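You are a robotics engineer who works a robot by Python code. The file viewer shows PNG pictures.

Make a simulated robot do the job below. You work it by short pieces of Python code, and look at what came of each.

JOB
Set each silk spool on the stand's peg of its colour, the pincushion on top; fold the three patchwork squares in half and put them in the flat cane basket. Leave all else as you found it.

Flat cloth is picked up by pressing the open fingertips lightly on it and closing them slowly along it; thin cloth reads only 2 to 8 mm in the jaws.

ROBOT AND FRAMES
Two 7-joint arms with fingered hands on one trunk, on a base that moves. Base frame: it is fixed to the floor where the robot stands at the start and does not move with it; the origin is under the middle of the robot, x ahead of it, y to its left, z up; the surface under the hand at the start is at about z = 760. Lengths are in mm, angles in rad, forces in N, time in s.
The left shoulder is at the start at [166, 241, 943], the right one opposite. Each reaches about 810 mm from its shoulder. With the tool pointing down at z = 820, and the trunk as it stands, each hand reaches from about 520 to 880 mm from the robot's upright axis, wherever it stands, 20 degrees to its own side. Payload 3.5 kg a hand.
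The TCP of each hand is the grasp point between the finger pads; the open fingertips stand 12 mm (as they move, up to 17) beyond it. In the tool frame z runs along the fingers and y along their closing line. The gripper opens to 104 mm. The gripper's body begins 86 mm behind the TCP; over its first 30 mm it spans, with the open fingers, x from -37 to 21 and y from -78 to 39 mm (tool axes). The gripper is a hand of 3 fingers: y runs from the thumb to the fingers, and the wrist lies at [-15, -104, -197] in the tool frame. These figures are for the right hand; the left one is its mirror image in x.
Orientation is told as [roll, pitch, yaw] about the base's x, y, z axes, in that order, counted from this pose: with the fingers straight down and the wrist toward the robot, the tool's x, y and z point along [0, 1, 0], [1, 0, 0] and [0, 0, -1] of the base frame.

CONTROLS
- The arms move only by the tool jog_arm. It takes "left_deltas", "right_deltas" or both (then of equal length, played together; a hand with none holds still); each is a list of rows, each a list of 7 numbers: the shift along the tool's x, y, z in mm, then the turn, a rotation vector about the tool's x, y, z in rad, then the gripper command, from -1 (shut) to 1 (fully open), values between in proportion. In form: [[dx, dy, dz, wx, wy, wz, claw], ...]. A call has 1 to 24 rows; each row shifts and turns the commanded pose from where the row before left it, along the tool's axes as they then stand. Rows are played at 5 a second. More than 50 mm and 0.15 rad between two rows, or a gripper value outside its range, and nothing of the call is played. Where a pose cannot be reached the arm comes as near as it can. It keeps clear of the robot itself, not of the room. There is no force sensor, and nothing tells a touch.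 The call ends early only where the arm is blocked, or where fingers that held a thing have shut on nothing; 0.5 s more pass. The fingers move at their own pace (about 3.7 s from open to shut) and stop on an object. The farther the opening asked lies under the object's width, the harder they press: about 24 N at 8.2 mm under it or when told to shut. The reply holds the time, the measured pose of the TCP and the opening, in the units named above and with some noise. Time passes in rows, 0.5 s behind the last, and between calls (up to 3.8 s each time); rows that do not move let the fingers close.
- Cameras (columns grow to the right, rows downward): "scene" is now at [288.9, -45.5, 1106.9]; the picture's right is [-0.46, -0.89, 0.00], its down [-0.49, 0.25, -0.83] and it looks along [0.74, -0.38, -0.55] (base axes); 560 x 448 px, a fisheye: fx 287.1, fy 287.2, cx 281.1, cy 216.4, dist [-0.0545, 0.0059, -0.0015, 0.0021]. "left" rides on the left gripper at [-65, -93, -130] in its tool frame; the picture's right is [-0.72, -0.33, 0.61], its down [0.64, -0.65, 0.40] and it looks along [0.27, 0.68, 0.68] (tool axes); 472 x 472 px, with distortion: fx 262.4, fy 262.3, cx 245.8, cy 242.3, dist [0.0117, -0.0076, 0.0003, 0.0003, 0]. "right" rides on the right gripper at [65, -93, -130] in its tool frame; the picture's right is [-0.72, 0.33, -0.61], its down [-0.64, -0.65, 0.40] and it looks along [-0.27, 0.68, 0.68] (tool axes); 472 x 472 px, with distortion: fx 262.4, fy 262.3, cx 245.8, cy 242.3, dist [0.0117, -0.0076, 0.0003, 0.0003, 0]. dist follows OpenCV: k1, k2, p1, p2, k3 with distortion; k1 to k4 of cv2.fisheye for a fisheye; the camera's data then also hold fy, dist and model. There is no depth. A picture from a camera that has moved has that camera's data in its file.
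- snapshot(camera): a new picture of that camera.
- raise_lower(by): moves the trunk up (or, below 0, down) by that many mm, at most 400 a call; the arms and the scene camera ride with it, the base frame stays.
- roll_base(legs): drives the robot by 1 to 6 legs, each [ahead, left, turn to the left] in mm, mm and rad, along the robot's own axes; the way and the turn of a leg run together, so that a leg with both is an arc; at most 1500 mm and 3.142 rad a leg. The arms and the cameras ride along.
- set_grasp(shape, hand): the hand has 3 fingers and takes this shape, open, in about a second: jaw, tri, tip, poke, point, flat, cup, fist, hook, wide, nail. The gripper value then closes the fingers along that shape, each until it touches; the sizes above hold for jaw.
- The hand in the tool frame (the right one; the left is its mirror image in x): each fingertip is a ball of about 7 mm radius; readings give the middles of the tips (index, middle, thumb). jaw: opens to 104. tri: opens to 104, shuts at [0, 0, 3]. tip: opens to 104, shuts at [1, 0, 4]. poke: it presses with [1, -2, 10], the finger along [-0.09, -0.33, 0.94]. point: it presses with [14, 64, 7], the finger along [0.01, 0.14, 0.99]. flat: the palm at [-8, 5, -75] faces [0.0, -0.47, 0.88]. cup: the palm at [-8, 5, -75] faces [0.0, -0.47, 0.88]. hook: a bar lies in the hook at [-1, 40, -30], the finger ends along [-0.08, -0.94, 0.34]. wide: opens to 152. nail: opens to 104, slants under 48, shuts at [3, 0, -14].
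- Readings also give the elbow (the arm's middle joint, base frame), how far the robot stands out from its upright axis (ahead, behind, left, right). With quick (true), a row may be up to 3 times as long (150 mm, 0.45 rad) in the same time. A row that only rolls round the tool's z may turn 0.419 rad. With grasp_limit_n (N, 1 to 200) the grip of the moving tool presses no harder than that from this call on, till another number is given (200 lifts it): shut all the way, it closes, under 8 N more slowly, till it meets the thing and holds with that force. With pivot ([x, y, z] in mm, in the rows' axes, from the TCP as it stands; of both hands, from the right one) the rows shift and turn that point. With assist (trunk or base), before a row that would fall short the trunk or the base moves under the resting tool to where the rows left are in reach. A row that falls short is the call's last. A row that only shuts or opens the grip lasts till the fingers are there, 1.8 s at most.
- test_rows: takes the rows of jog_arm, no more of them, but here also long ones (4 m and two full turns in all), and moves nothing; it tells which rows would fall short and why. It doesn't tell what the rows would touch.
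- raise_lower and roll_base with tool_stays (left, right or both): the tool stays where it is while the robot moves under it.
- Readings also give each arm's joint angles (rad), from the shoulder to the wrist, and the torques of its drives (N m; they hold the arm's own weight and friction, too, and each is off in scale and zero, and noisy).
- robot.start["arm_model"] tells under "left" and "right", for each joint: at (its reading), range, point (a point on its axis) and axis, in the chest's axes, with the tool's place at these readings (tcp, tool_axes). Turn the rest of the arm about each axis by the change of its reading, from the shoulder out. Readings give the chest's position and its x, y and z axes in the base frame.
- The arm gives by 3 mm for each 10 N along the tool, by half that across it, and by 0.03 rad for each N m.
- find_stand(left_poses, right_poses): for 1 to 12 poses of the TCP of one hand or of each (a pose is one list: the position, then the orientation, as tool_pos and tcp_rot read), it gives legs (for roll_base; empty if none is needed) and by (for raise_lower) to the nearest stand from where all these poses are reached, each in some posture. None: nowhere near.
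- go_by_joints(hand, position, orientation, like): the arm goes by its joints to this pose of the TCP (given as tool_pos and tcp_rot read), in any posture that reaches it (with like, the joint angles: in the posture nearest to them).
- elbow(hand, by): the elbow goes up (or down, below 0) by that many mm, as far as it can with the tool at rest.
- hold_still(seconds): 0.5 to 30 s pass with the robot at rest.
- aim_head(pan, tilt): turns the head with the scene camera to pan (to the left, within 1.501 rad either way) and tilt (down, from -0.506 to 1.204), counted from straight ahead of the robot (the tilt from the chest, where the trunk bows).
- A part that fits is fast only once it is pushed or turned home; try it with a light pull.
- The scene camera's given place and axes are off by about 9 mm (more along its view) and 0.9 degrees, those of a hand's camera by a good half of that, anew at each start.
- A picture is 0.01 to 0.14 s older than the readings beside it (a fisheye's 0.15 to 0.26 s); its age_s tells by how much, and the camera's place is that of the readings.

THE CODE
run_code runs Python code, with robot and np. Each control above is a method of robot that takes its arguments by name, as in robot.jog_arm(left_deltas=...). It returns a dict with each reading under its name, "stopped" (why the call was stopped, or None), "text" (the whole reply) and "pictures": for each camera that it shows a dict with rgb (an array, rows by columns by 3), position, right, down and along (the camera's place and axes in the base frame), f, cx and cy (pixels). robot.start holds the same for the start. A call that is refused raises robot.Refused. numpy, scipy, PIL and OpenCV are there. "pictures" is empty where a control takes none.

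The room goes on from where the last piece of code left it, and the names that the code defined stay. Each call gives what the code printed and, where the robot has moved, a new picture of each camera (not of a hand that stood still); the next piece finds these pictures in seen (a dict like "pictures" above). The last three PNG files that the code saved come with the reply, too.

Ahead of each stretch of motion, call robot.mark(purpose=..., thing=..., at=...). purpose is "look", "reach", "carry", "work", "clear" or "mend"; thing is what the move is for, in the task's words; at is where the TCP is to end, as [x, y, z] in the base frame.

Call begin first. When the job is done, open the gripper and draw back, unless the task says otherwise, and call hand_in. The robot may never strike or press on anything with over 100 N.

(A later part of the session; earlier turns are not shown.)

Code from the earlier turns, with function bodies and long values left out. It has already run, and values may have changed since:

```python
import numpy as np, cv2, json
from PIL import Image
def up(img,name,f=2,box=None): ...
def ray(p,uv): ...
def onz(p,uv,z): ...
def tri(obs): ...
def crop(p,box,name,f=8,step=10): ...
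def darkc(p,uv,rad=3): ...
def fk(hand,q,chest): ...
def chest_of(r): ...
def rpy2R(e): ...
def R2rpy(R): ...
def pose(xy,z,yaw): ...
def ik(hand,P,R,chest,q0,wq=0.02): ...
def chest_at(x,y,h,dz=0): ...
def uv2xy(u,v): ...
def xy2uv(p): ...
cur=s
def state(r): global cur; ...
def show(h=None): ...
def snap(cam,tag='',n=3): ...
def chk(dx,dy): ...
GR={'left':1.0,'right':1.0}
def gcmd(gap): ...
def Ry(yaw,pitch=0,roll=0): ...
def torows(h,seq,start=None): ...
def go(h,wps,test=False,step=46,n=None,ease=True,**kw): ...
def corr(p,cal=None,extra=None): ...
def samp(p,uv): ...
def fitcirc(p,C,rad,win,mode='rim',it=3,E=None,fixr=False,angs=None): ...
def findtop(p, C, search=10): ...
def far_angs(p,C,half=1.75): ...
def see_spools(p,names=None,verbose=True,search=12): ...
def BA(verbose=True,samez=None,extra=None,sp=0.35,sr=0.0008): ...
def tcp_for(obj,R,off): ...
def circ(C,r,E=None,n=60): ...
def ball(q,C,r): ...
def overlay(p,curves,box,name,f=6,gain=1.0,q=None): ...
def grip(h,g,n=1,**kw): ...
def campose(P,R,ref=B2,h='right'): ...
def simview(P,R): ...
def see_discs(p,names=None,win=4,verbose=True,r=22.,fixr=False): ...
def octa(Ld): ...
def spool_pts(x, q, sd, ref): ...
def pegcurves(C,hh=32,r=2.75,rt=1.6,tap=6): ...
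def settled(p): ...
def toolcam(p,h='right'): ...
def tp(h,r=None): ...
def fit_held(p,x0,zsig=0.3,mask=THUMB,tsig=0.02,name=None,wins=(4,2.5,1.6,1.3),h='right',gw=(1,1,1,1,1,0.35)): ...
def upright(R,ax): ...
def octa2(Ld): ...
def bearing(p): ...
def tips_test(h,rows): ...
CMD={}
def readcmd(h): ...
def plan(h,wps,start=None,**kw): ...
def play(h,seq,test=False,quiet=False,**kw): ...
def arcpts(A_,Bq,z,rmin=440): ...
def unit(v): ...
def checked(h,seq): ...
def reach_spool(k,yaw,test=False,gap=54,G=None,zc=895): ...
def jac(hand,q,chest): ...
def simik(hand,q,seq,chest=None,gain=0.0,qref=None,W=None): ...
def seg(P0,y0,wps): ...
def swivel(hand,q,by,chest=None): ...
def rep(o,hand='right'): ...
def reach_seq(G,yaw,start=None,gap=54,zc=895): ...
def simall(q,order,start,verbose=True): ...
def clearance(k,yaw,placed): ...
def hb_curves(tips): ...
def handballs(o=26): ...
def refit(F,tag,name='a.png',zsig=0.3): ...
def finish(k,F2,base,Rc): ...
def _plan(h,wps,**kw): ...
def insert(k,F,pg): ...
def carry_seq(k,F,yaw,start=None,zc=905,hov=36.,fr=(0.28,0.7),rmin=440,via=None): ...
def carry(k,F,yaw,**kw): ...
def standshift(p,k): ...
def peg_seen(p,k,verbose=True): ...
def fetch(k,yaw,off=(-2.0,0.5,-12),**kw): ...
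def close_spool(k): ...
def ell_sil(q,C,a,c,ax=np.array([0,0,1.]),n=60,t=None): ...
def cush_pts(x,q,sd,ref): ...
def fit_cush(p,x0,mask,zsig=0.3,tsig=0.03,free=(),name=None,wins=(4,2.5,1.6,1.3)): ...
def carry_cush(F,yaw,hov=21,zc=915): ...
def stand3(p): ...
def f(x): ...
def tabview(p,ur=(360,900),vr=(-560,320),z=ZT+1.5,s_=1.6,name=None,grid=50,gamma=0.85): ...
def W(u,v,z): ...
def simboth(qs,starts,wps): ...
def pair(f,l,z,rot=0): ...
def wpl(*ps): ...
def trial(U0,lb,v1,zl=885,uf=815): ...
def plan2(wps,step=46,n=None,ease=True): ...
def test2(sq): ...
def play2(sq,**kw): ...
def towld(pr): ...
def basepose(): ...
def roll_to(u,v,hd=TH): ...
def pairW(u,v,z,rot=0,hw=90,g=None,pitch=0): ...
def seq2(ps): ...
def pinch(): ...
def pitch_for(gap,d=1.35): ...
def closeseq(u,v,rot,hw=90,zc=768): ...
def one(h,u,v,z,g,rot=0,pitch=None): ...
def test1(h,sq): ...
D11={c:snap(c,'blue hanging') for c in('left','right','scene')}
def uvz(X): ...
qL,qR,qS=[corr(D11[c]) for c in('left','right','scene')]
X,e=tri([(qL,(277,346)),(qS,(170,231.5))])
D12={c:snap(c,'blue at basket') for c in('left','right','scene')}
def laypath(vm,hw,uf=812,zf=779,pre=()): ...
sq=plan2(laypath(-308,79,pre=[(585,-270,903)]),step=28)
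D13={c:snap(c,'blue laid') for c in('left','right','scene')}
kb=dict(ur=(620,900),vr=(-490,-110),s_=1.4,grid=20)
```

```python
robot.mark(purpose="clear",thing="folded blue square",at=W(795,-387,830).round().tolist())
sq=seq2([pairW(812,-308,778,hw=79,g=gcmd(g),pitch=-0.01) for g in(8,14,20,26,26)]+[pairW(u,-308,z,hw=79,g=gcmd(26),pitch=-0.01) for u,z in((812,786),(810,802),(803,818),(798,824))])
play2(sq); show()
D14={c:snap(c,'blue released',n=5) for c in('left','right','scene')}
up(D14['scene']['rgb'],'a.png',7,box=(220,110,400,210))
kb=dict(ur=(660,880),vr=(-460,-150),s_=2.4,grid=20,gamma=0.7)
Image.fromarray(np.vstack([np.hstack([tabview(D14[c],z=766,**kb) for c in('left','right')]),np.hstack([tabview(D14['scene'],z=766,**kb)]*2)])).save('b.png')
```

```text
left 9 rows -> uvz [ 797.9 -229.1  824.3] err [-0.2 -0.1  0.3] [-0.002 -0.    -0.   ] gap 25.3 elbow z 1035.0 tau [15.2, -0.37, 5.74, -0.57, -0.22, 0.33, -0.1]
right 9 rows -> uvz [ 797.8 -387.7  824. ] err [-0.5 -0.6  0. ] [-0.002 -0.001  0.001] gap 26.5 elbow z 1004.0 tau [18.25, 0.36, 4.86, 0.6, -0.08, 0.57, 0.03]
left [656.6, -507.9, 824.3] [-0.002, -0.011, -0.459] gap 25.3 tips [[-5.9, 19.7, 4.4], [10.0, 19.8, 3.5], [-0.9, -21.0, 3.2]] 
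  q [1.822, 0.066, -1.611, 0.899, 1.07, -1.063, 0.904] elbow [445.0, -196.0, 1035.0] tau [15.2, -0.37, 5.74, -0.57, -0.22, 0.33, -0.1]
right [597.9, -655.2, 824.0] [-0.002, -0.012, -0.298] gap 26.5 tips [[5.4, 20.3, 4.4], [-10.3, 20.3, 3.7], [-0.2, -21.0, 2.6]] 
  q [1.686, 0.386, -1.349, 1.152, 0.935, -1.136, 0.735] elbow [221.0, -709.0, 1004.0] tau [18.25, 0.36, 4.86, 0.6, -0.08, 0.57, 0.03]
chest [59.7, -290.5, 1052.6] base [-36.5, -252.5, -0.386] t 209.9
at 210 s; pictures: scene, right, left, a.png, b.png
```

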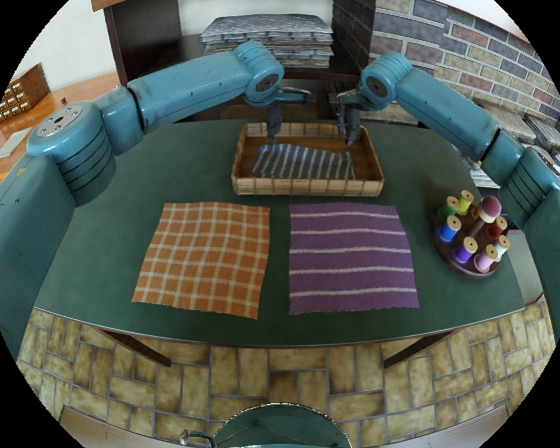

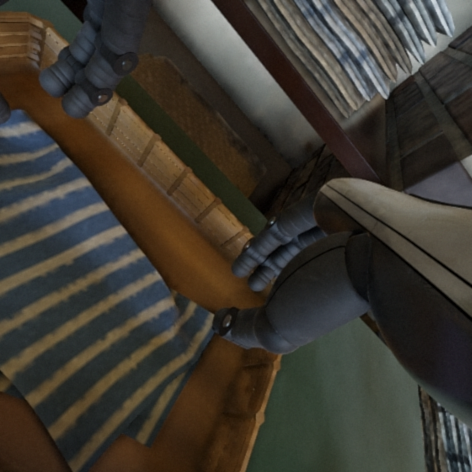

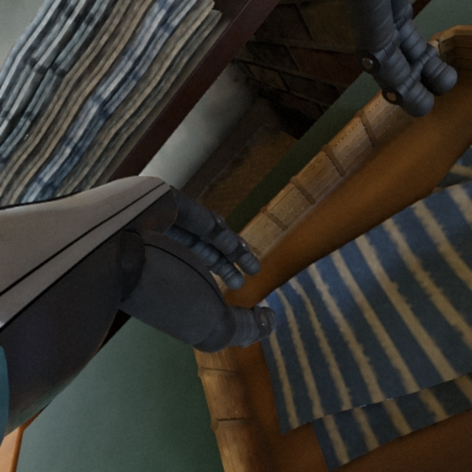

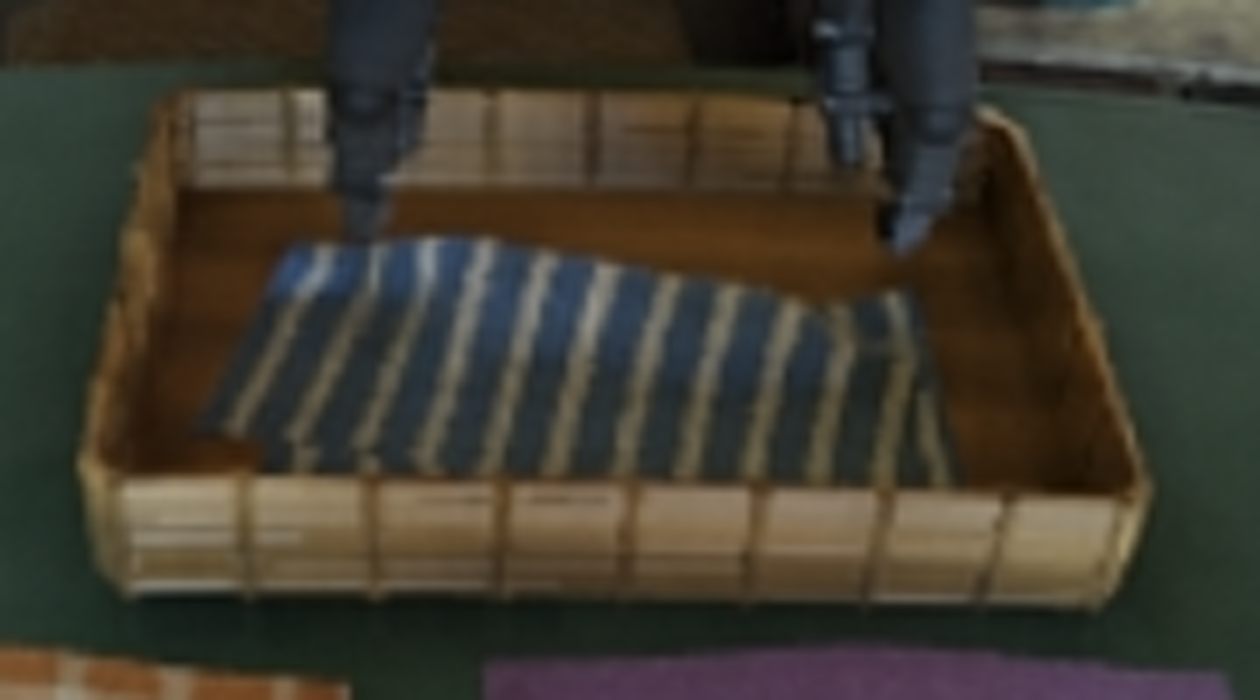

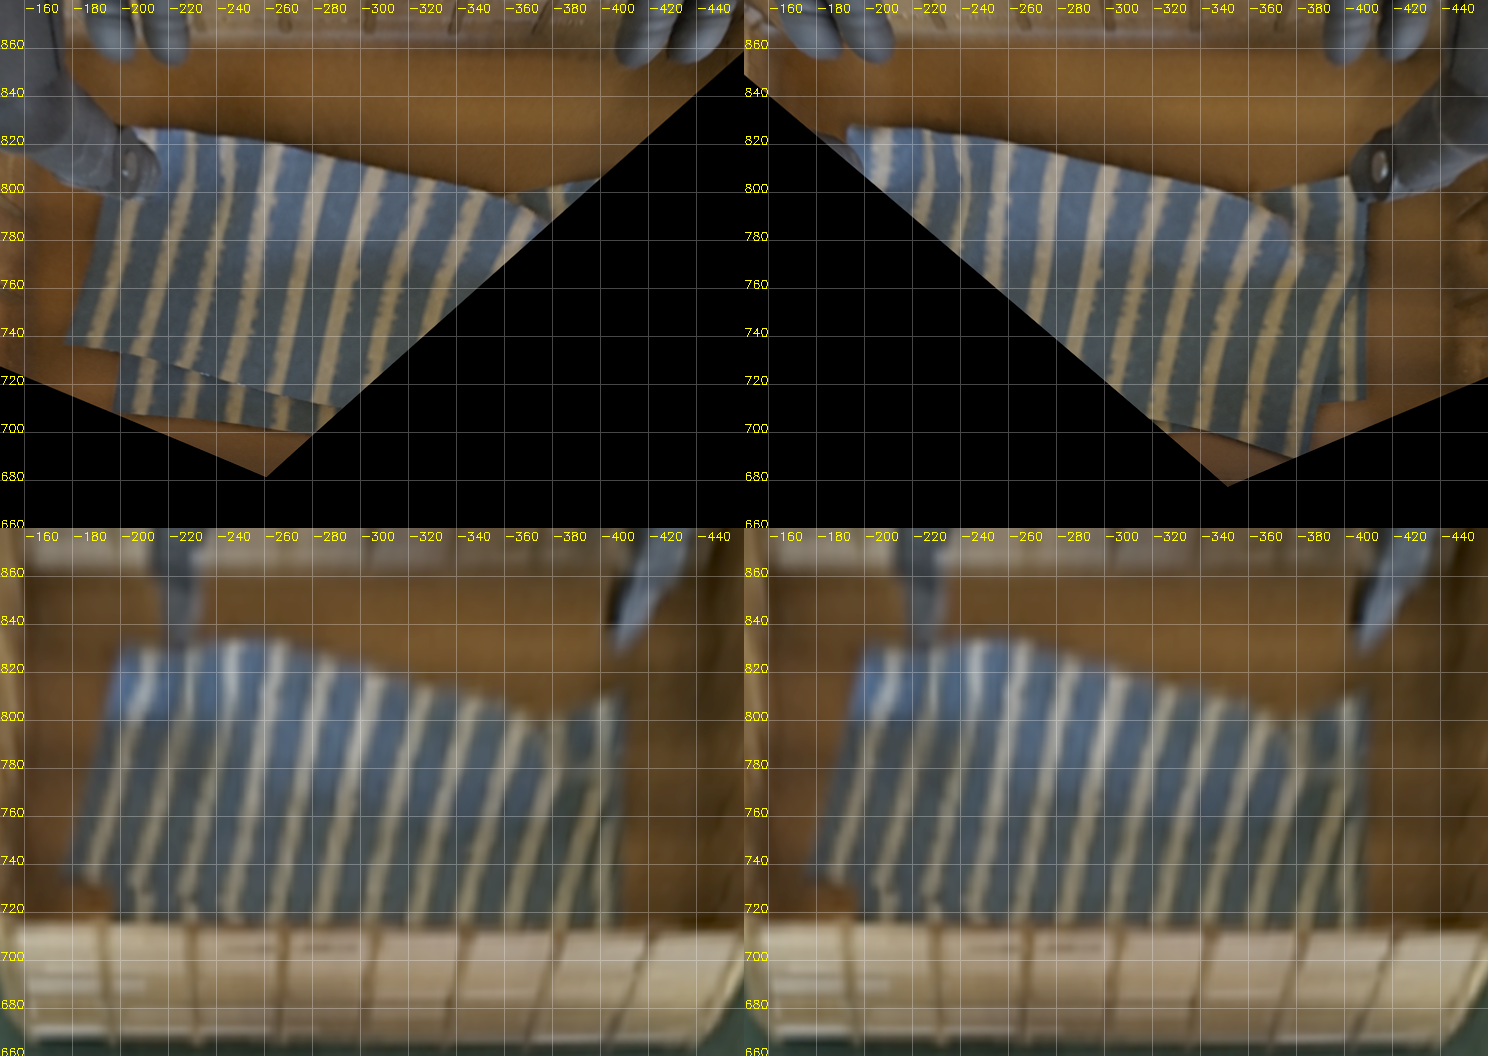

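```python
robot.mark(purpose="mend",thing="folded blue square: line up its halves",at=W(754,-381,775).round().tolist())
th=np.radians(14.5)
def twist(X,t):
    c0=np.array([712,-279.5]);c1=np.array([710.5,-303.]); a=th*t; M=np.array([[np.cos(a),-np.sin(a)],[np.sin(a),np.cos(a)]])
    return M@(np.array(X)-c0)+c0+(c1-c0)*t
A_=(752,-211);B_=(735,-367)
def tw(t,z): return {'left':one('left',*twist(A_,t),z,26,rot=th*(t-1)),'right':one('right',*twist(B_,t),z,26,rot=th*(t-1)+0.12)}
wps={h:[tw(0,805)[h],tw(0,783)[h]] for h in('left','right')}
sq=plan2(wps,step=25); ex=seq2([tw(0,778),tw(0,775)]); sq={h:sq[h]+ex[h] for h in sq}
ok=test2(sq); ok2=test2({h:sq[h]+seq2([tw(t,775) for t in(.25,.5,.75,1)])[h] for h in sq})
if ok and ok2: play2(sq); show()
```

```text
left 8 end [ 1.74  0.3  -1.66  1.28  1.   -0.92  0.86] elbow [ 464. -126. 1011.] minz 1010 margin 0.52 (j2 row 0) maxdq 0.15
  right 8 end [ 1.58  0.46 -1.42  1.5   0.71 -1.27  1.16] elbow [ 200. -724.  973.] minz 973 margin 0.69 (j6 row 3) maxdq 0.12
in reach
  left 12 end [ 1.74  0.24 -1.67  1.36  0.84 -1.14  1.25] elbow [ 460. -145. 1011.] minz 1010 margin 0.52 (j2 row 0) maxdq 0.15
  right 12 end [ 1.59  0.52 -1.41  1.41  0.87 -1.05  0.8 ] elbow [ 190. -736.  978.] minz 973 margin 0.69 (j6 row 3) maxdq 0.12
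in reach
left 8 rows -> uvz [ 751.7 -211.4  778.4] err [-0.4 -0.3  3.4] [-0.005  0.     0.003] gap 25.5 elbow z 1013.0 tau [11.46, -0.58, 5.16, -0.18, -0.11, 0.25, -0.13]
right 8 rows -> uvz [ 735.1 -367.3  778.3] err [-0.  -0.3  3.3] [ 0.002 -0.     0.001] gap 26.5 elbow z 976.0 tau [12.86, -0.05, 3.92, 0.2, -0.13, 0.23, 0.02]
left [620.3, -474.4, 778.4] [-0.004, -0.037, -0.709] gap 25.5 tips [[-5.9, 19.7, 4.4], [10.0, 19.8, 3.5], [-0.9, -21.0, 3.2]] 
  q [1.754, 0.307, -1.663, 1.288, 1.002, -0.92, 0.874] elbow [465.0, -126.0, 1013.0] tau [11.46, -0.58, 5.16, -0.18, -0.11, 0.25, -0.13]
right [547.2, -613.1, 778.3] [0.002, -0.033, -0.431] gap 26.5 tips [[5.4, 20.3, 4.4], [-10.3, 20.3, 3.7], [-0.2, -21.0, 2.6]] 
  q [1.592, 0.464, -1.428, 1.506, 0.719, -1.271, 1.166] elbow [201.0, -725.0, 976.0] tau [12.86, -0.05, 3.92, 0.2, -0.13, 0.23, 0.02]
chest [59.3, -290.2, 1052.1] base [-36.5, -252.5, -0.386] t 211.7
at 212 s; pictures: scene, right, left
```

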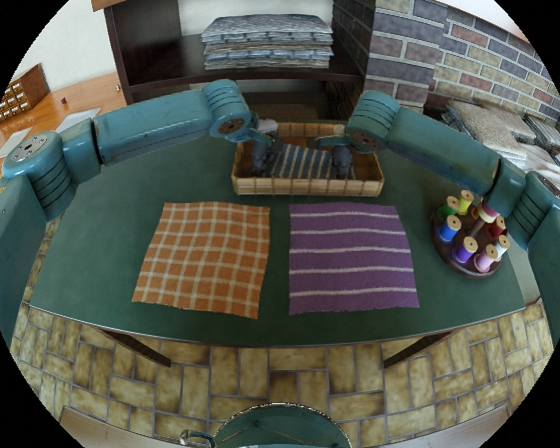

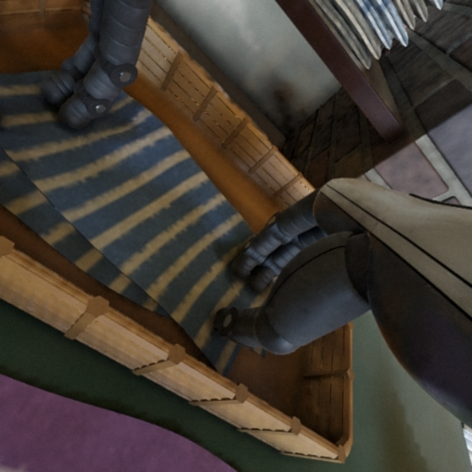

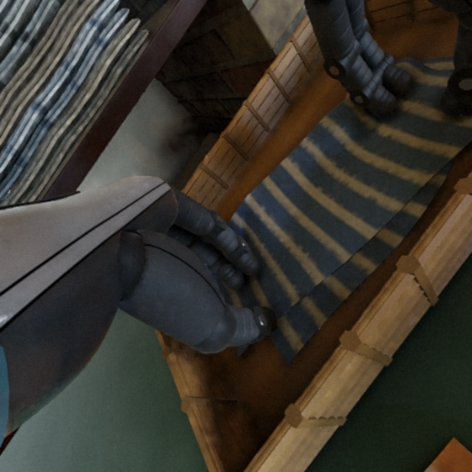

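```python
play2(seq2([tw(0,777.2)]+[tw(t,777.2) for t in(.12,.28,.46,.64,.82,.94,1)]))
D15={c:snap(c,'blue twisted',n=4) for c in('left','right','scene')}
Image.fromarray(np.vstack([np.hstack([tabview(D15[c],z=766,**kb) for c in('left','right')]),np.hstack([tabview(D15['scene'],z=z,**kb) for z in(766,802)])])).save('b.png')
```

```text
left 8 rows -> uvz [ 731.9 -227.1  778.3] err [-0.3 -0.3  1.1] [ 0.001  0.002 -0.002] gap 24.9 elbow z 1012.0 tau [13.31, -0.31, 6.1, 0.37, -0.23, 0.14, -0.07]
right 8 rows -> uvz [ 754.8 -382.   778.3] err [ 0.1 -0.1  1.1] [ 0.002  0.002 -0.002] gap 26.5 elbow z 983.0 tau [14.71, 1.41, 4.53, 0.29, -0.27, 0.44, 0.11]
at 214 s; pictures: scene, right, left, b.png
```

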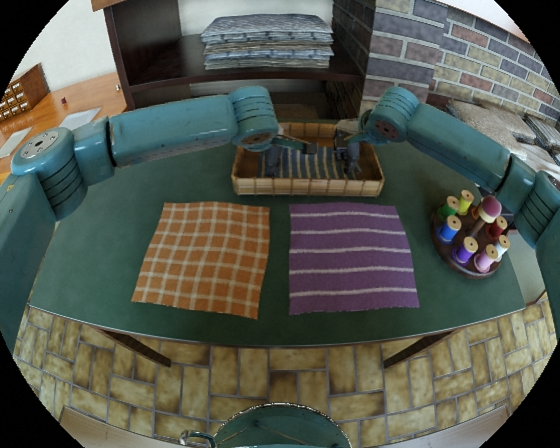

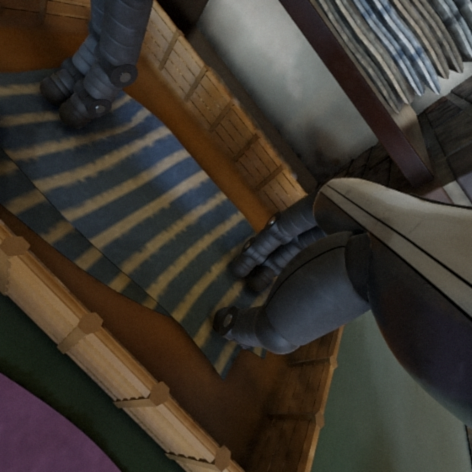

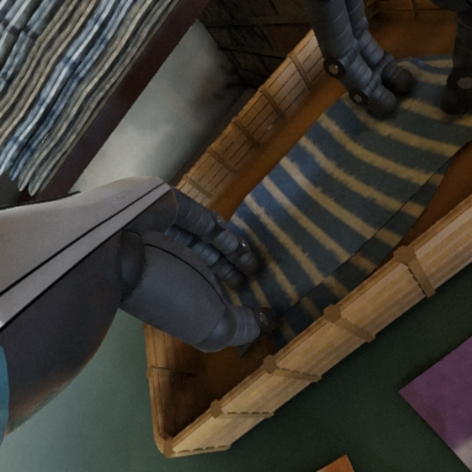

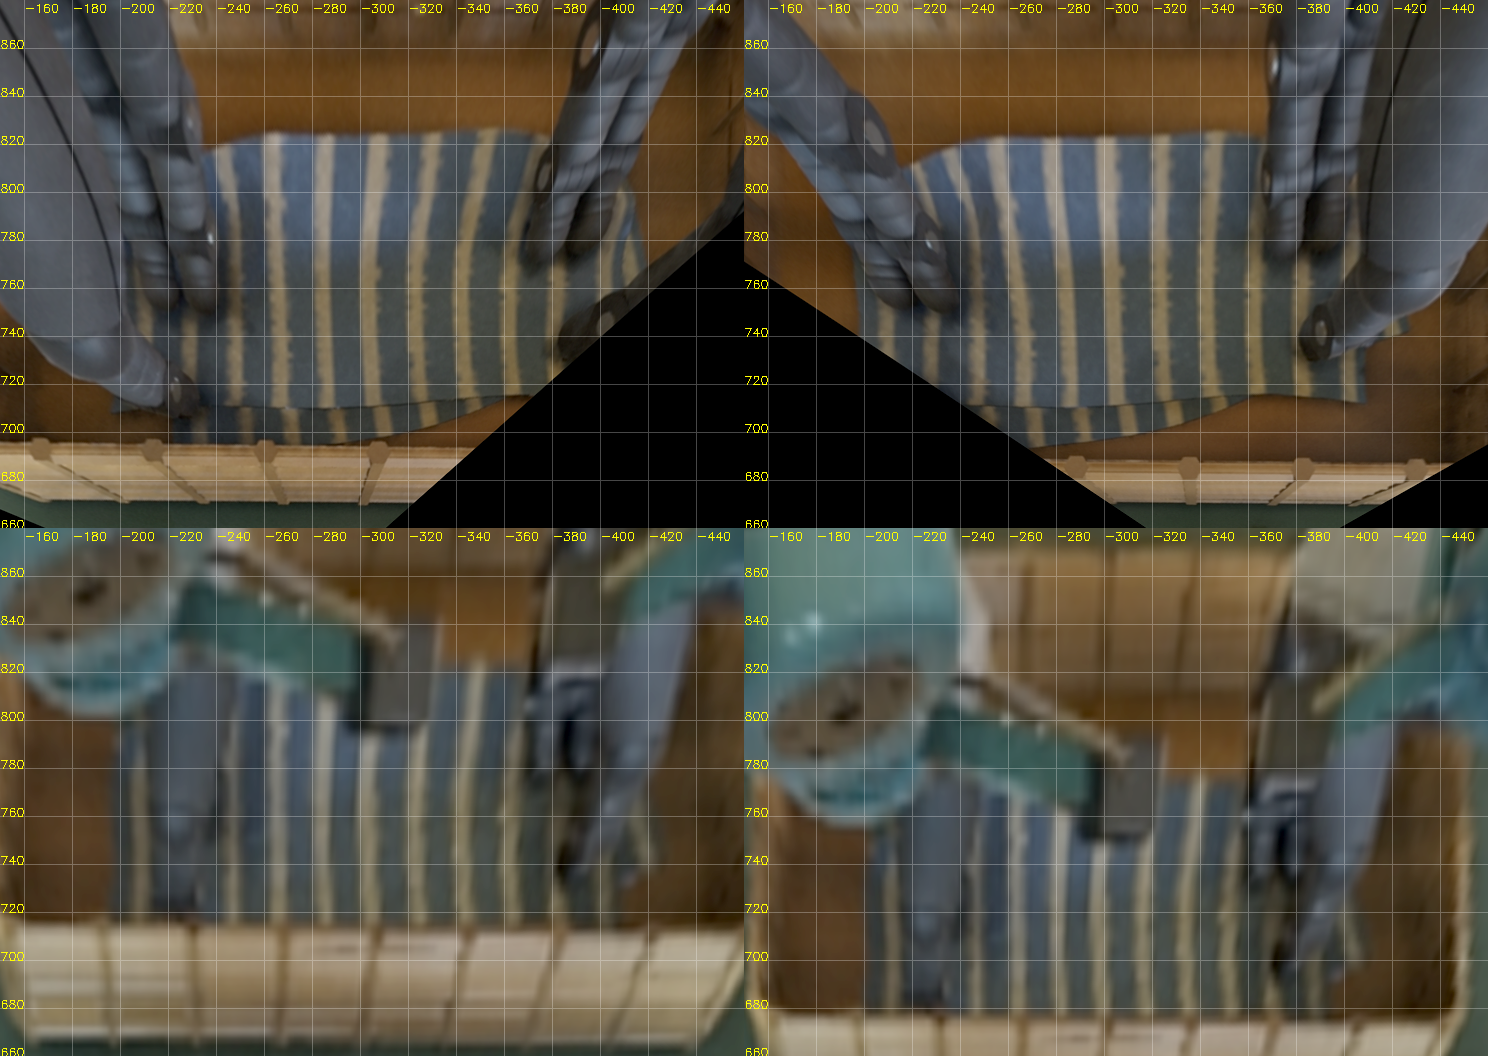

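```python
def tw2(t,z):
    d=np.array([18,-8.])*(1-t)
    return {'left':one('left',*(twist(A_,t)+d),z,26,rot=th*(t-1)),'right':one('right',*(twist(B_,t)+d),z,26,rot=th*(t-1)+0.12)}
sq=seq2([tw2(t,777.2) for t in(.88,.72,.54,.36,.18,.06,0)]+[tw2(0,z) for z in(784,800,815,820)])
assert test2(sq); play2(sq)
D16={c:snap(c,'blue back',n=4) for c in('left','right','scene')}
Image.fromarray(np.vstack([np.hstack([tabview(D16[c],z=766,**kb) for c in('left','right')]),np.hstack([tabview(D16['scene'],z=z,**kb) for z in(766,802)])])).save('b.png')
```

```text
left 11 end [ 1.81  0.25 -1.61  1.18  1.1  -0.97  0.76] elbow [ 462. -143. 1031.] minz 1009 margin 0.64 (j2 row 6) maxdq 0.09
  right 11 end [ 1.68  0.46 -1.41  1.45  0.81 -1.29  1.09] elbow [ 207. -725. 1001.] minz 980 margin 0.72 (j6 row 10) maxdq 0.06
in reach
left 11 rows -> uvz [ 769.9 -219.5  820.2] err [-0.3 -0.4  0.2] [0.002 0.002 0.002] gap 25.1 elbow z 1032.0 tau [15.09, 0.14, 6.67, 0.06, -0.2, 0.47, -0.09]
right 11 rows -> uvz [ 753.  -375.   820.3] err [0.  0.  0.3] [ 0.002 -0.005 -0.003] gap 25.9 elbow z 1001.0 tau [16.91, 0.29, 5.16, 0.72, -0.29, 0.39, 0.13]
at 217 s; pictures: scene, right, left, b.png
```

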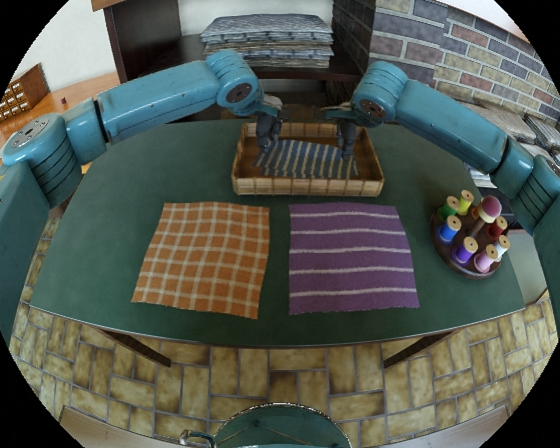

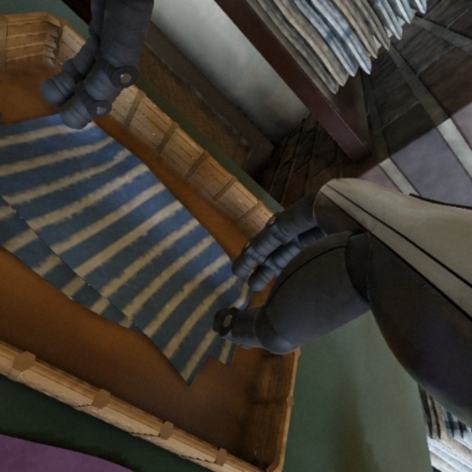

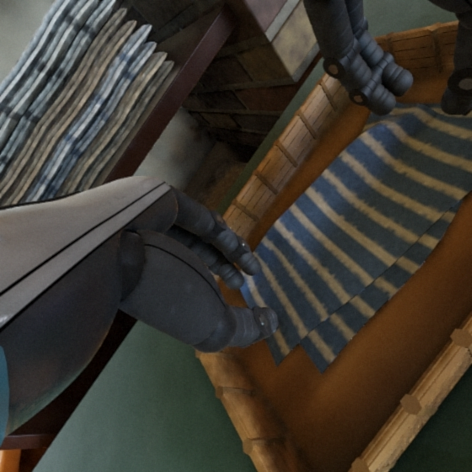

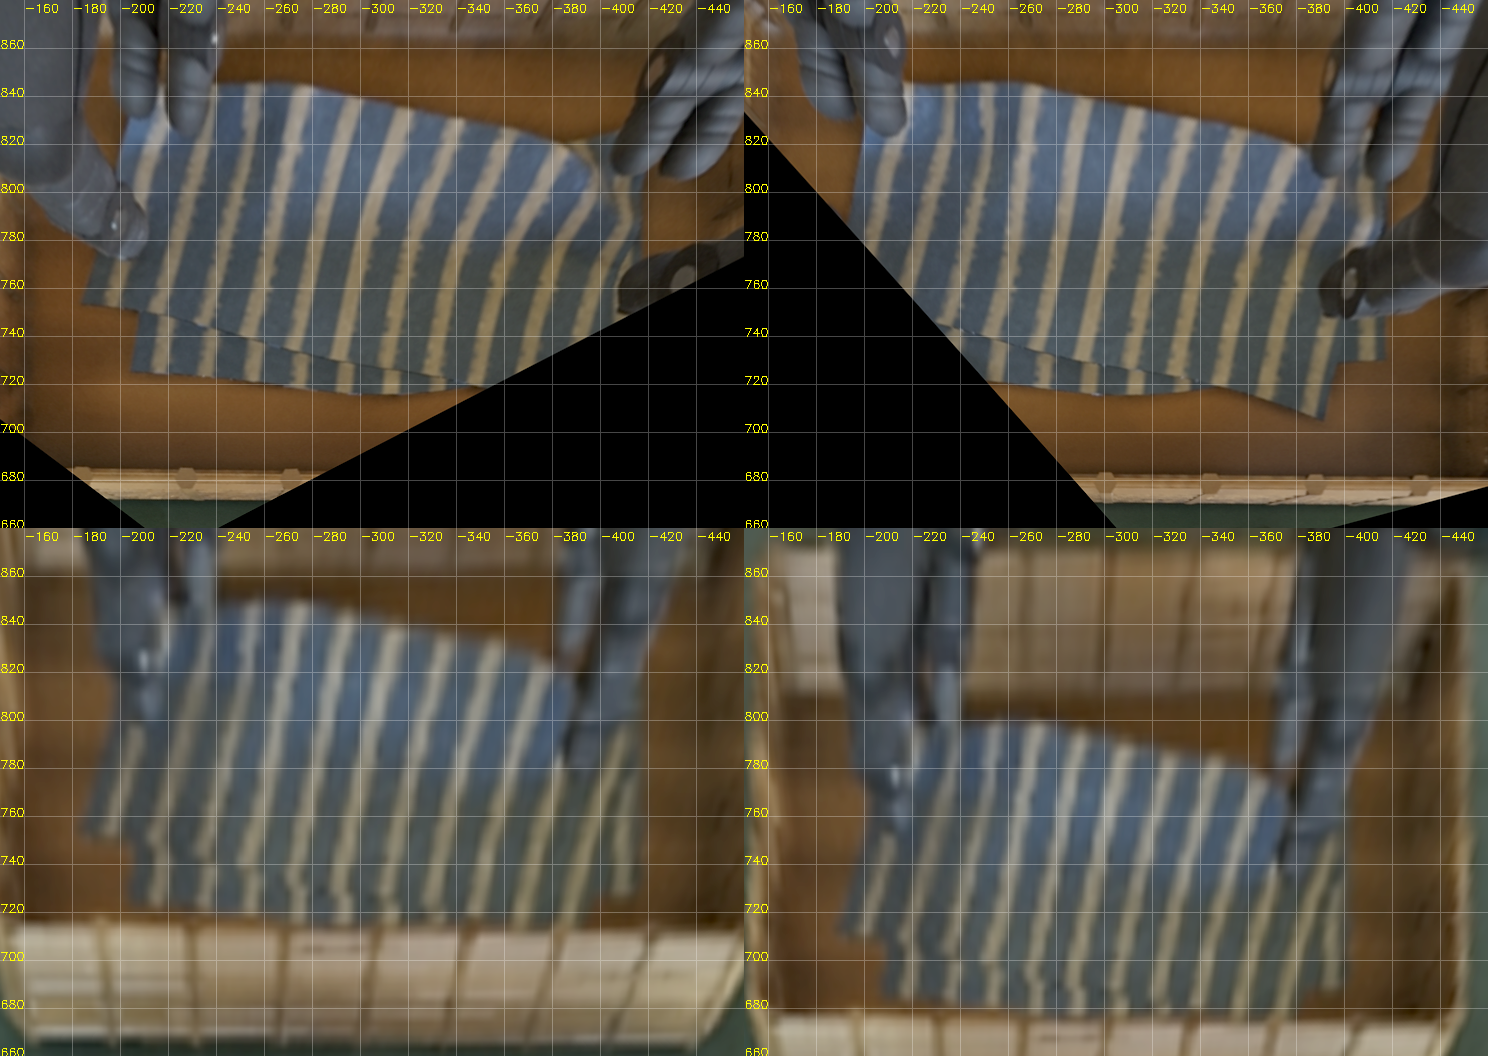

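```python
ps=snap('scene',n=4); pl=snap('left',n=4); pr=snap('right',n=4)
up(ps['rgb'],'s.png',2)
a=tabview(pl,z=766,**kb); b=tabview(pr,z=766,**kb); c=tabview(ps,z=766,**kb)
Image.fromarray(np.hstack([a,b])).save('b.png')
Image.fromarray(np.hstack([pl['rgb'],pr['rgb']])).resize((1700,850),Image.BICUBIC).save('h.png')
```

```text
at 217 s; pictures: s.png, b.png, h.png
```

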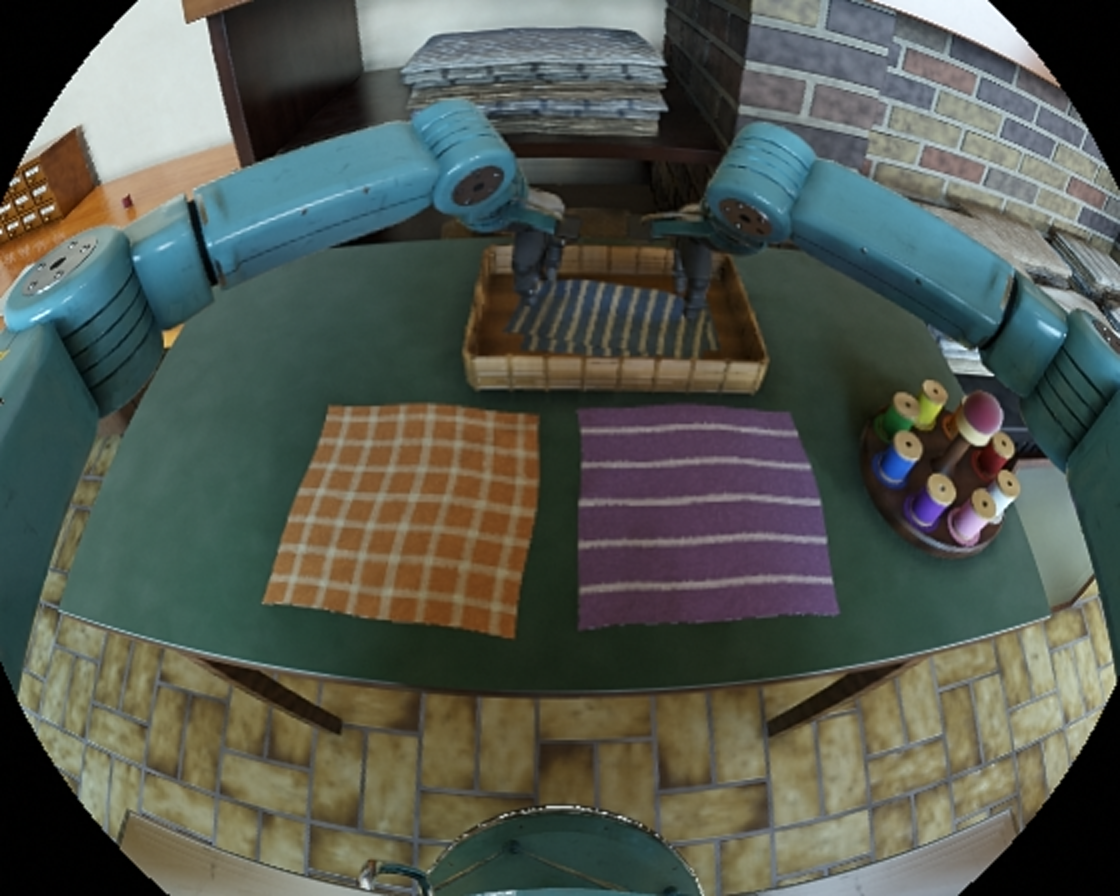

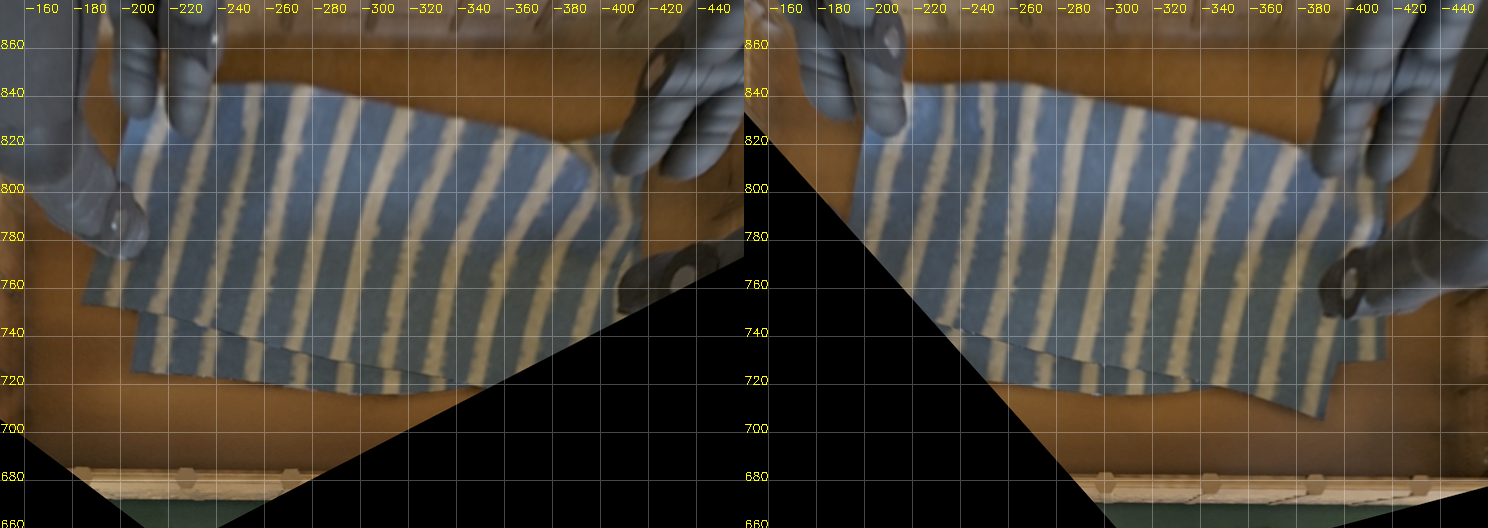

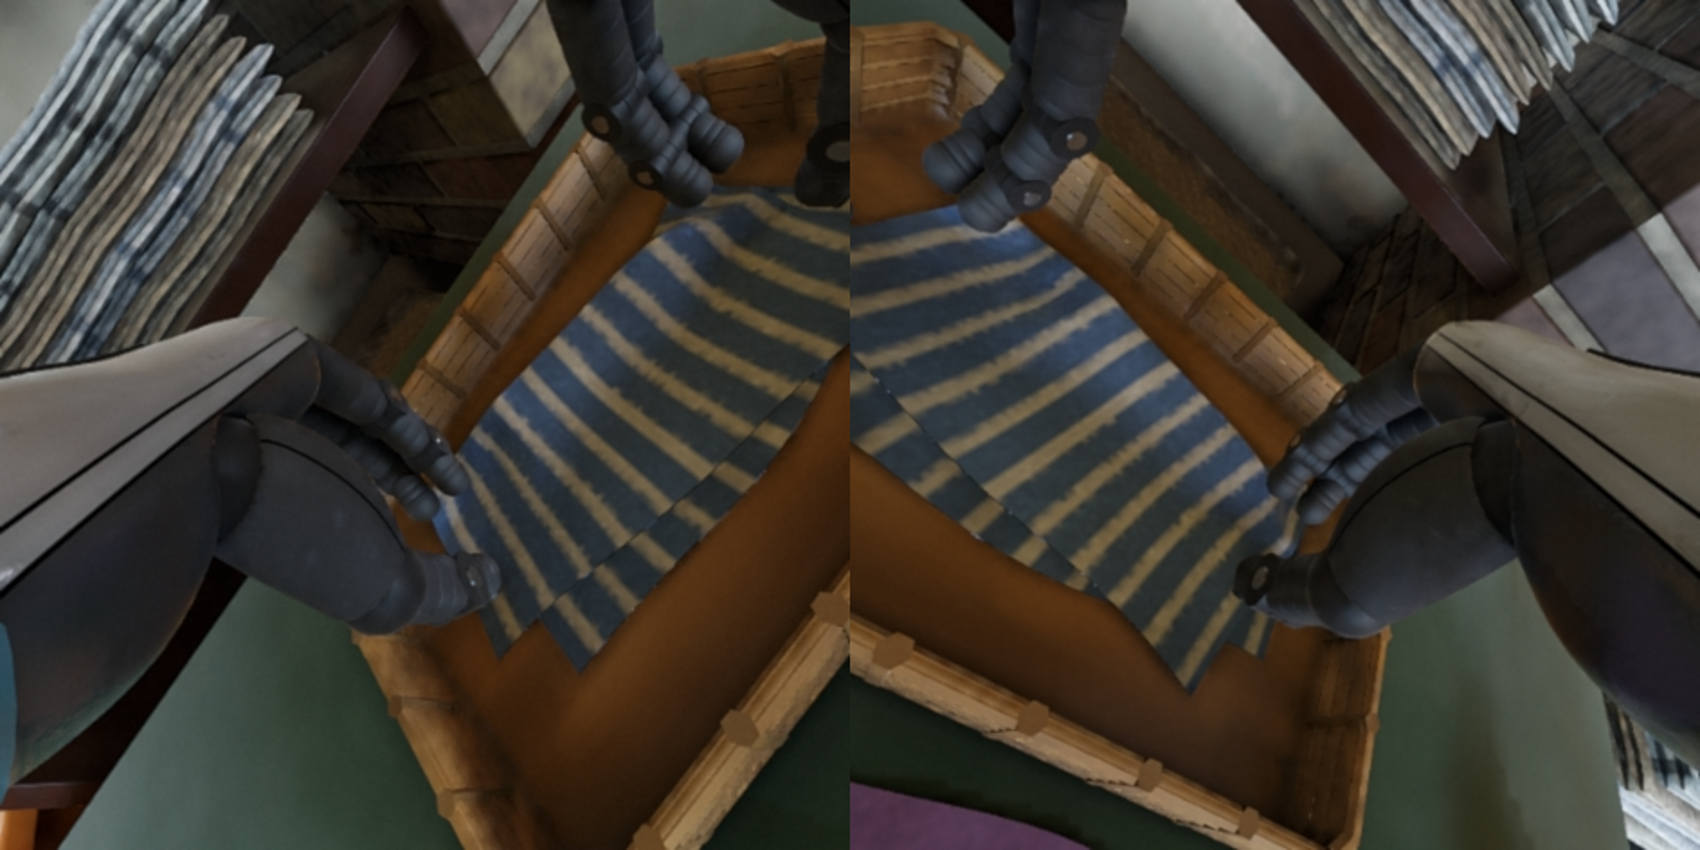

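```python
robot.mark(purpose='mend',thing='blue patchwork square',at=[float(x) for x in W(760,-193,776)])
for h in('left','right'):
    r=state(robot.set_grasp(shape='poke',hand=h)); print(r['text'][:200])
for h in('left','right'):
    print(h,cur[h+'_fingertips'],cur[h+'_finger_gap'],np.r_[xy2uv(tp(h)[0]),tp(h)[0][2]].round(1))
print(r['text'])
```

```text
clock: 218.5
left_tool_pos: [634.2, -488.7, 820.1]
left_tcp_rot: [0.0, -0.033, -0.71]
left_finger_gap: 0.0
left_shape: poke
left_fingertips: [[-2.0, 6.3, 4.6], [9.4, -2.4, -45.1], [-11.2, 1.6, -37.8]]
clock: 220.1
left_tool_pos: [634.2, -488.7, 820.1]
left_tcp_rot: [0.0, -0.031, -0.71]
left_finger_gap: 0.0
left_shape: poke
left_fingertips: [[-1.8, 0.9, 3.6], [9.2, -4.4, -47.1], [-6.8, -3.0, -40.8]]
left [[-1.8, 0.9, 3.6], [9.2, -4.4, -47.1], [-6.8, -3.0, -40.8]] 0.0 [ 770.  -219.6  820.1]
right [[1.3, 6.5, 5.5], [-8.2, -2.9, -45.6], [11.7, 1.1, -38.2]] 0.0 [ 753.1 -374.9  820.2]
clock: 220.1
left_tool_pos: [634.2, -488.7, 820.1]
left_tcp_rot: [0.0, -0.031, -0.71]
left_finger_gap: 0.0
left_shape: poke
left_fingertips: [[-1.8, 0.9, 3.6], [9.2, -4.4, -47.1], [-6.8, -3.0, -40.8]]
left_joint angles: [1.813, 0.248, -1.613, 1.18, 1.105, -0.97, 0.759]
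left_joint torques: [14.76, -0.09, 6.56, -0.22, -0.22, 0.43, -0.06]
left_elbow: [462.0, -144.0, 1032.0]
right_tool_pos: [561.1, -626.8, 820.2]
right_tcp_rot: [0.004, -0.037, -0.435]
right_finger_gap: 0.0
right_shape: poke
right_fingertips: [[1.3, 6.5, 5.5], [-8.2, -2.9, -45.6], [11.7, 1.1, -38.2]]
right_joint angles: [1.681, 0.459, -1.41, 1.45, 0.808, -1.286, 1.096]
right_joint torques: [16.61, 0.57, 5.17, 0.69, -0.24, 0.33, 0.05]
right_elbow: [206.0, -726.0, 1001.0]
trunk travel left (down, up): [-146.0, 608.0]
robot x, y, heading: [-36.5, -252.5, -0.386]
stands out: [750.0, 240.0, 350.0, 420.0]
chest position: [60.0, -290.6, 1052.2]
chest axes: [[0.8897, -0.3587, -0.2824], [0.374, 0.9274, 0.0], [0.2619, -0.1056, 0.9593]]
head pan, tilt: [0.0, 0.901]
at 220 s; pictures: scene, right, left
```

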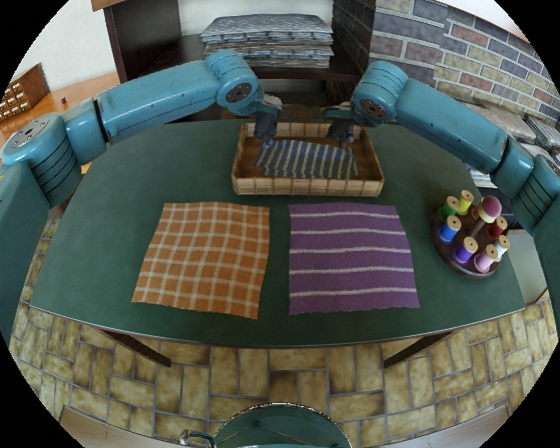

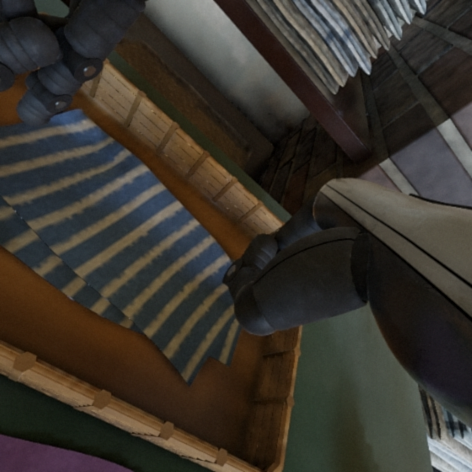

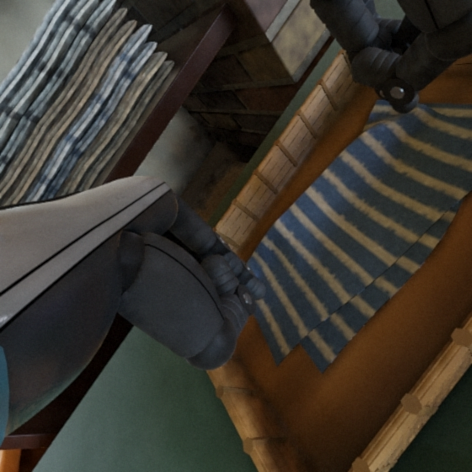

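```python
GR['left']=GR['right']=1.0
RL=CMD['left'][1]; RR=CMD['right'][1]
def tipP(h,u,v,z):
    R=CMD[h][1]; t=np.array([-1.8 if h=='left' else 1.8,0.9,0]); o=R@t; o[2]=0
    return (W(u,v,z)-o,R,1.0)
sq=plan2({'left':[tipP('left',763,-196,800),tipP('left',762,-194,780)],'right':[tipP('right',717,-384,800),tipP('right',714,-384,780)]},step=22)
if test2(sq): play2(sq)
ps=snap('scene',n=3); pl=snap('left',n=3); pr=snap('right',n=3)
a=tabview(pl,z=766,**kb); b=tabview(pr,z=766,**kb)
Image.fromarray(np.hstack([a,b])).save('b.png')
print(cur['left_fingertips'],cur['right_fingertips'])
```

```text
left 5 end [ 1.75  0.34 -1.65  1.26  1.03 -0.91  0.8 ] elbow [ 466. -116. 1013.] minz 1012 margin 0.68 (j2 row 0) maxdq 0.04
  right 5 end [ 1.6   0.56 -1.45  1.65  0.72 -1.29  1.21] elbow [ 180. -745.  980.] minz 980 margin 0.69 (j6 row 2) maxdq 0.09
in reach
left 5 rows -> uvz [ 761.7 -192.9  780.5] err [-0.4 -0.9  0.5] [0.002 0.002 0.002] gap 0.0 elbow z 1011.0 tau [14.02, 0.24, 6.58, 0.07, -0.3, 0.49, -0.06]
right 5 rows -> uvz [ 713.2 -386.2  780.3] err [ 0.1 -0.5  0.3] [ 0.002 -0.005 -0.003] gap 0.0 elbow z 977.0 tau [15.65, 0.1, 5.34, 0.71, -0.29, 0.34, 0.1]
[[-1.8, 0.9, 3.6], [9.2, -4.4, -47.1], [-6.8, -3.0, -40.8]] [[3.4, 0.3, 3.3], [-9.6, -3.5, -47.2], [5.5, -2.5, -41.2]]
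at 221 s; pictures: scene, right, left, b.png
```

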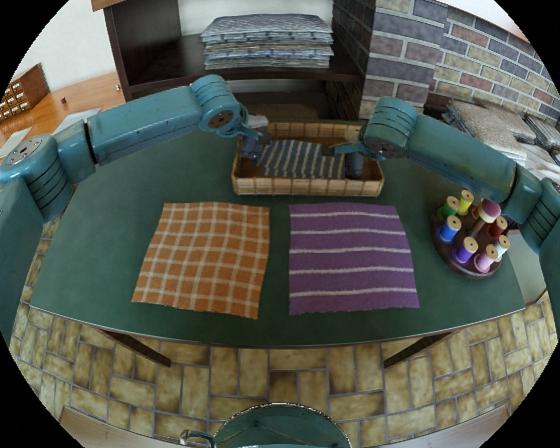

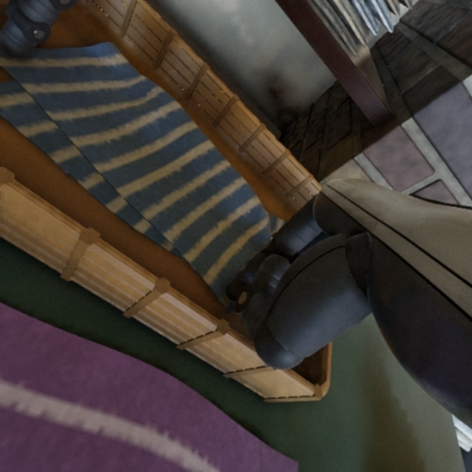

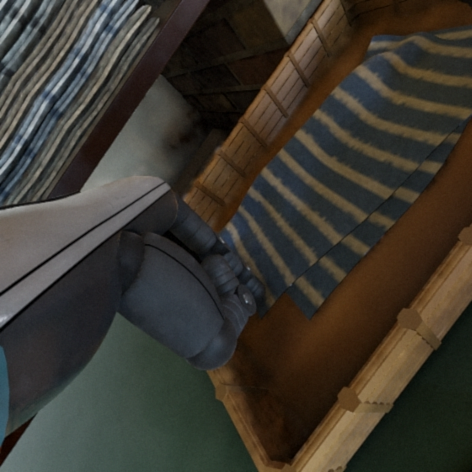

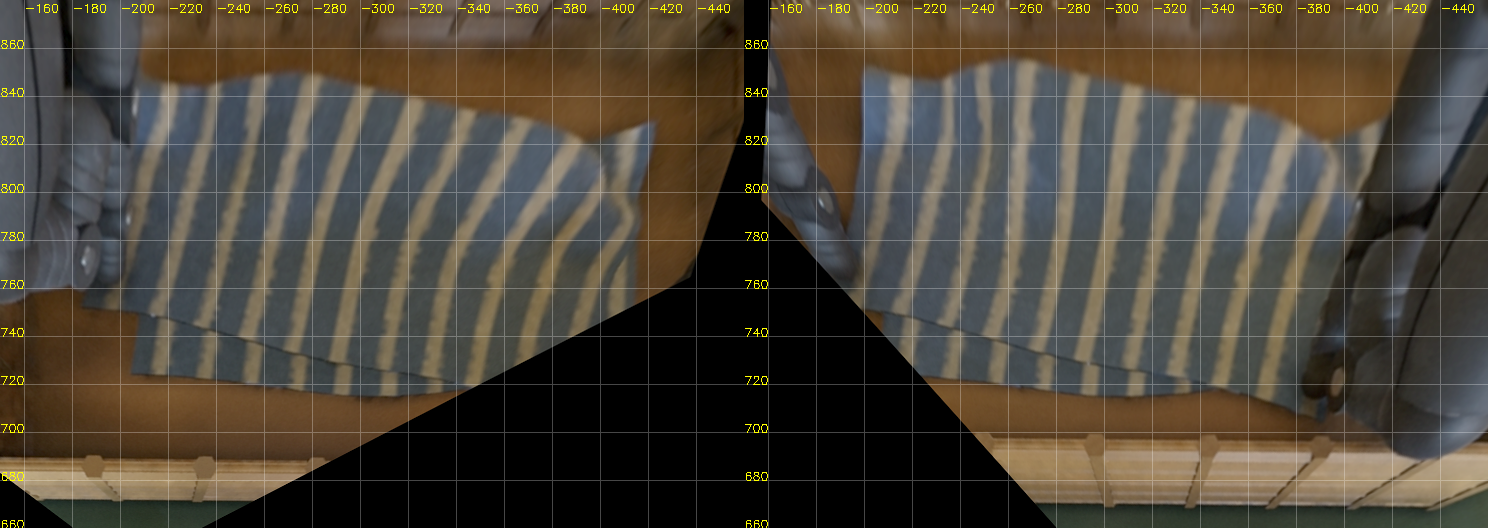

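```python
sq={'left':[tipP('left',762,-194,z) for z in(777,774)],'right':[tipP('right',714,-384,z) for z in(777,774)]}
play2(sq)
print(cur['left_fingertips'],cur['right_fingertips'])
```

```text
left 2 rows -> uvz [ 762.1 -192.9  776.2] err [ 0.  -1.   2.2] [-0.001 -0.001  0.002] gap 0.0 elbow z 1008.0 tau [12.35, -0.59, 5.59, 0.22, 0.0, 0.16, -0.1]
right 2 rows -> uvz [ 713.6 -386.2  775.6] err [ 0.4 -0.7  1.6] [ 0.001 -0.005 -0.003] gap 0.0 elbow z 975.0 tau [13.3, 0.32, 4.44, 0.66, -0.05, 0.16, 0.03]
[[-1.5, 0.5, 3.9], [9.2, -4.4, -47.1], [-6.8, -3.0, -40.8]] [[3.1, -0.9, 3.1], [-9.6, -3.5, -47.2], [5.5, -2.5, -41.2]]
at 222 s; pictures: scene, right, left
```

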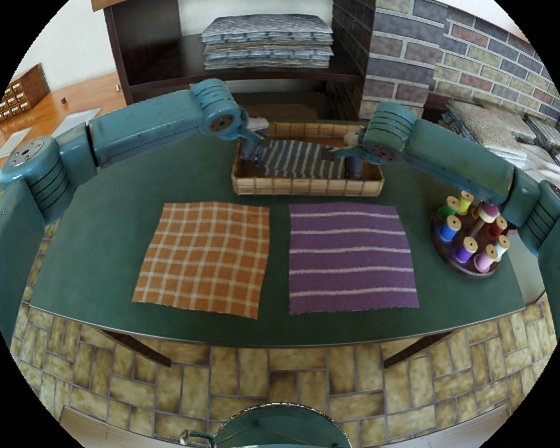

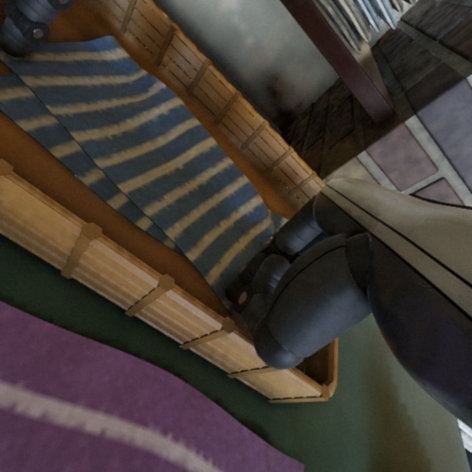

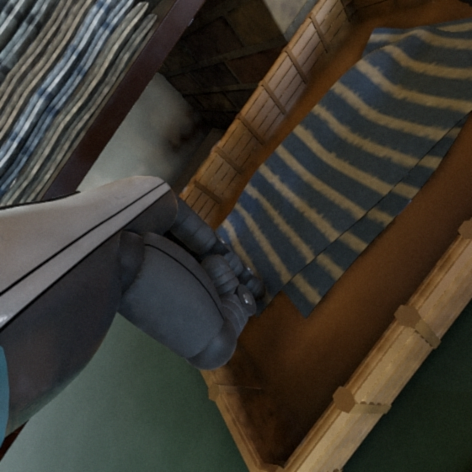

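```python
fr=[.12,.3,.5,.7,.88,1]
sq={'left':[tipP('left',762-29*f,-194-8*f,774.3) for f in fr],'right':[tipP('right',714+6*f,-384-15*f,774.3) for f in fr]}
play2(sq)
print(cur['left_fingertips'],cur['right_fingertips'])
ps=snap('scene',n=3); pl=snap('left',n=3); pr=snap('right',n=3)
a=tabview(pl,z=766,**kb); b=tabview(pr,z=766,**kb)
Image.fromarray(np.hstack([a,b])).save('b.png')
```

```text
left 6 rows -> uvz [ 733.  -200.2  775.3] err [ 0.1 -0.2  1. ] [ 0.002 -0.001  0.002] gap 0.0 elbow z 1012.0 tau [12.94, 0.21, 6.49, 0.13, -0.02, 0.09, -0.12]
right 6 rows -> uvz [ 719.4 -400.6  775.1] err [ 0.4 -0.   0.8] [ 0.001 -0.004 -0.003] gap 0.0 elbow z 979.0 tau [13.99, 1.36, 4.71, 0.46, -0.24, 0.2, 0.08]
[[-3.2, -2.3, 2.2], [9.2, -4.4, -47.1], [-5.2, -3.6, -40.9]] [[2.6, -1.7, 2.2], [-9.6, -3.5, -47.2], [5.5, -2.5, -41.2]]
at 224 s; pictures: scene, right, left, b.png
```

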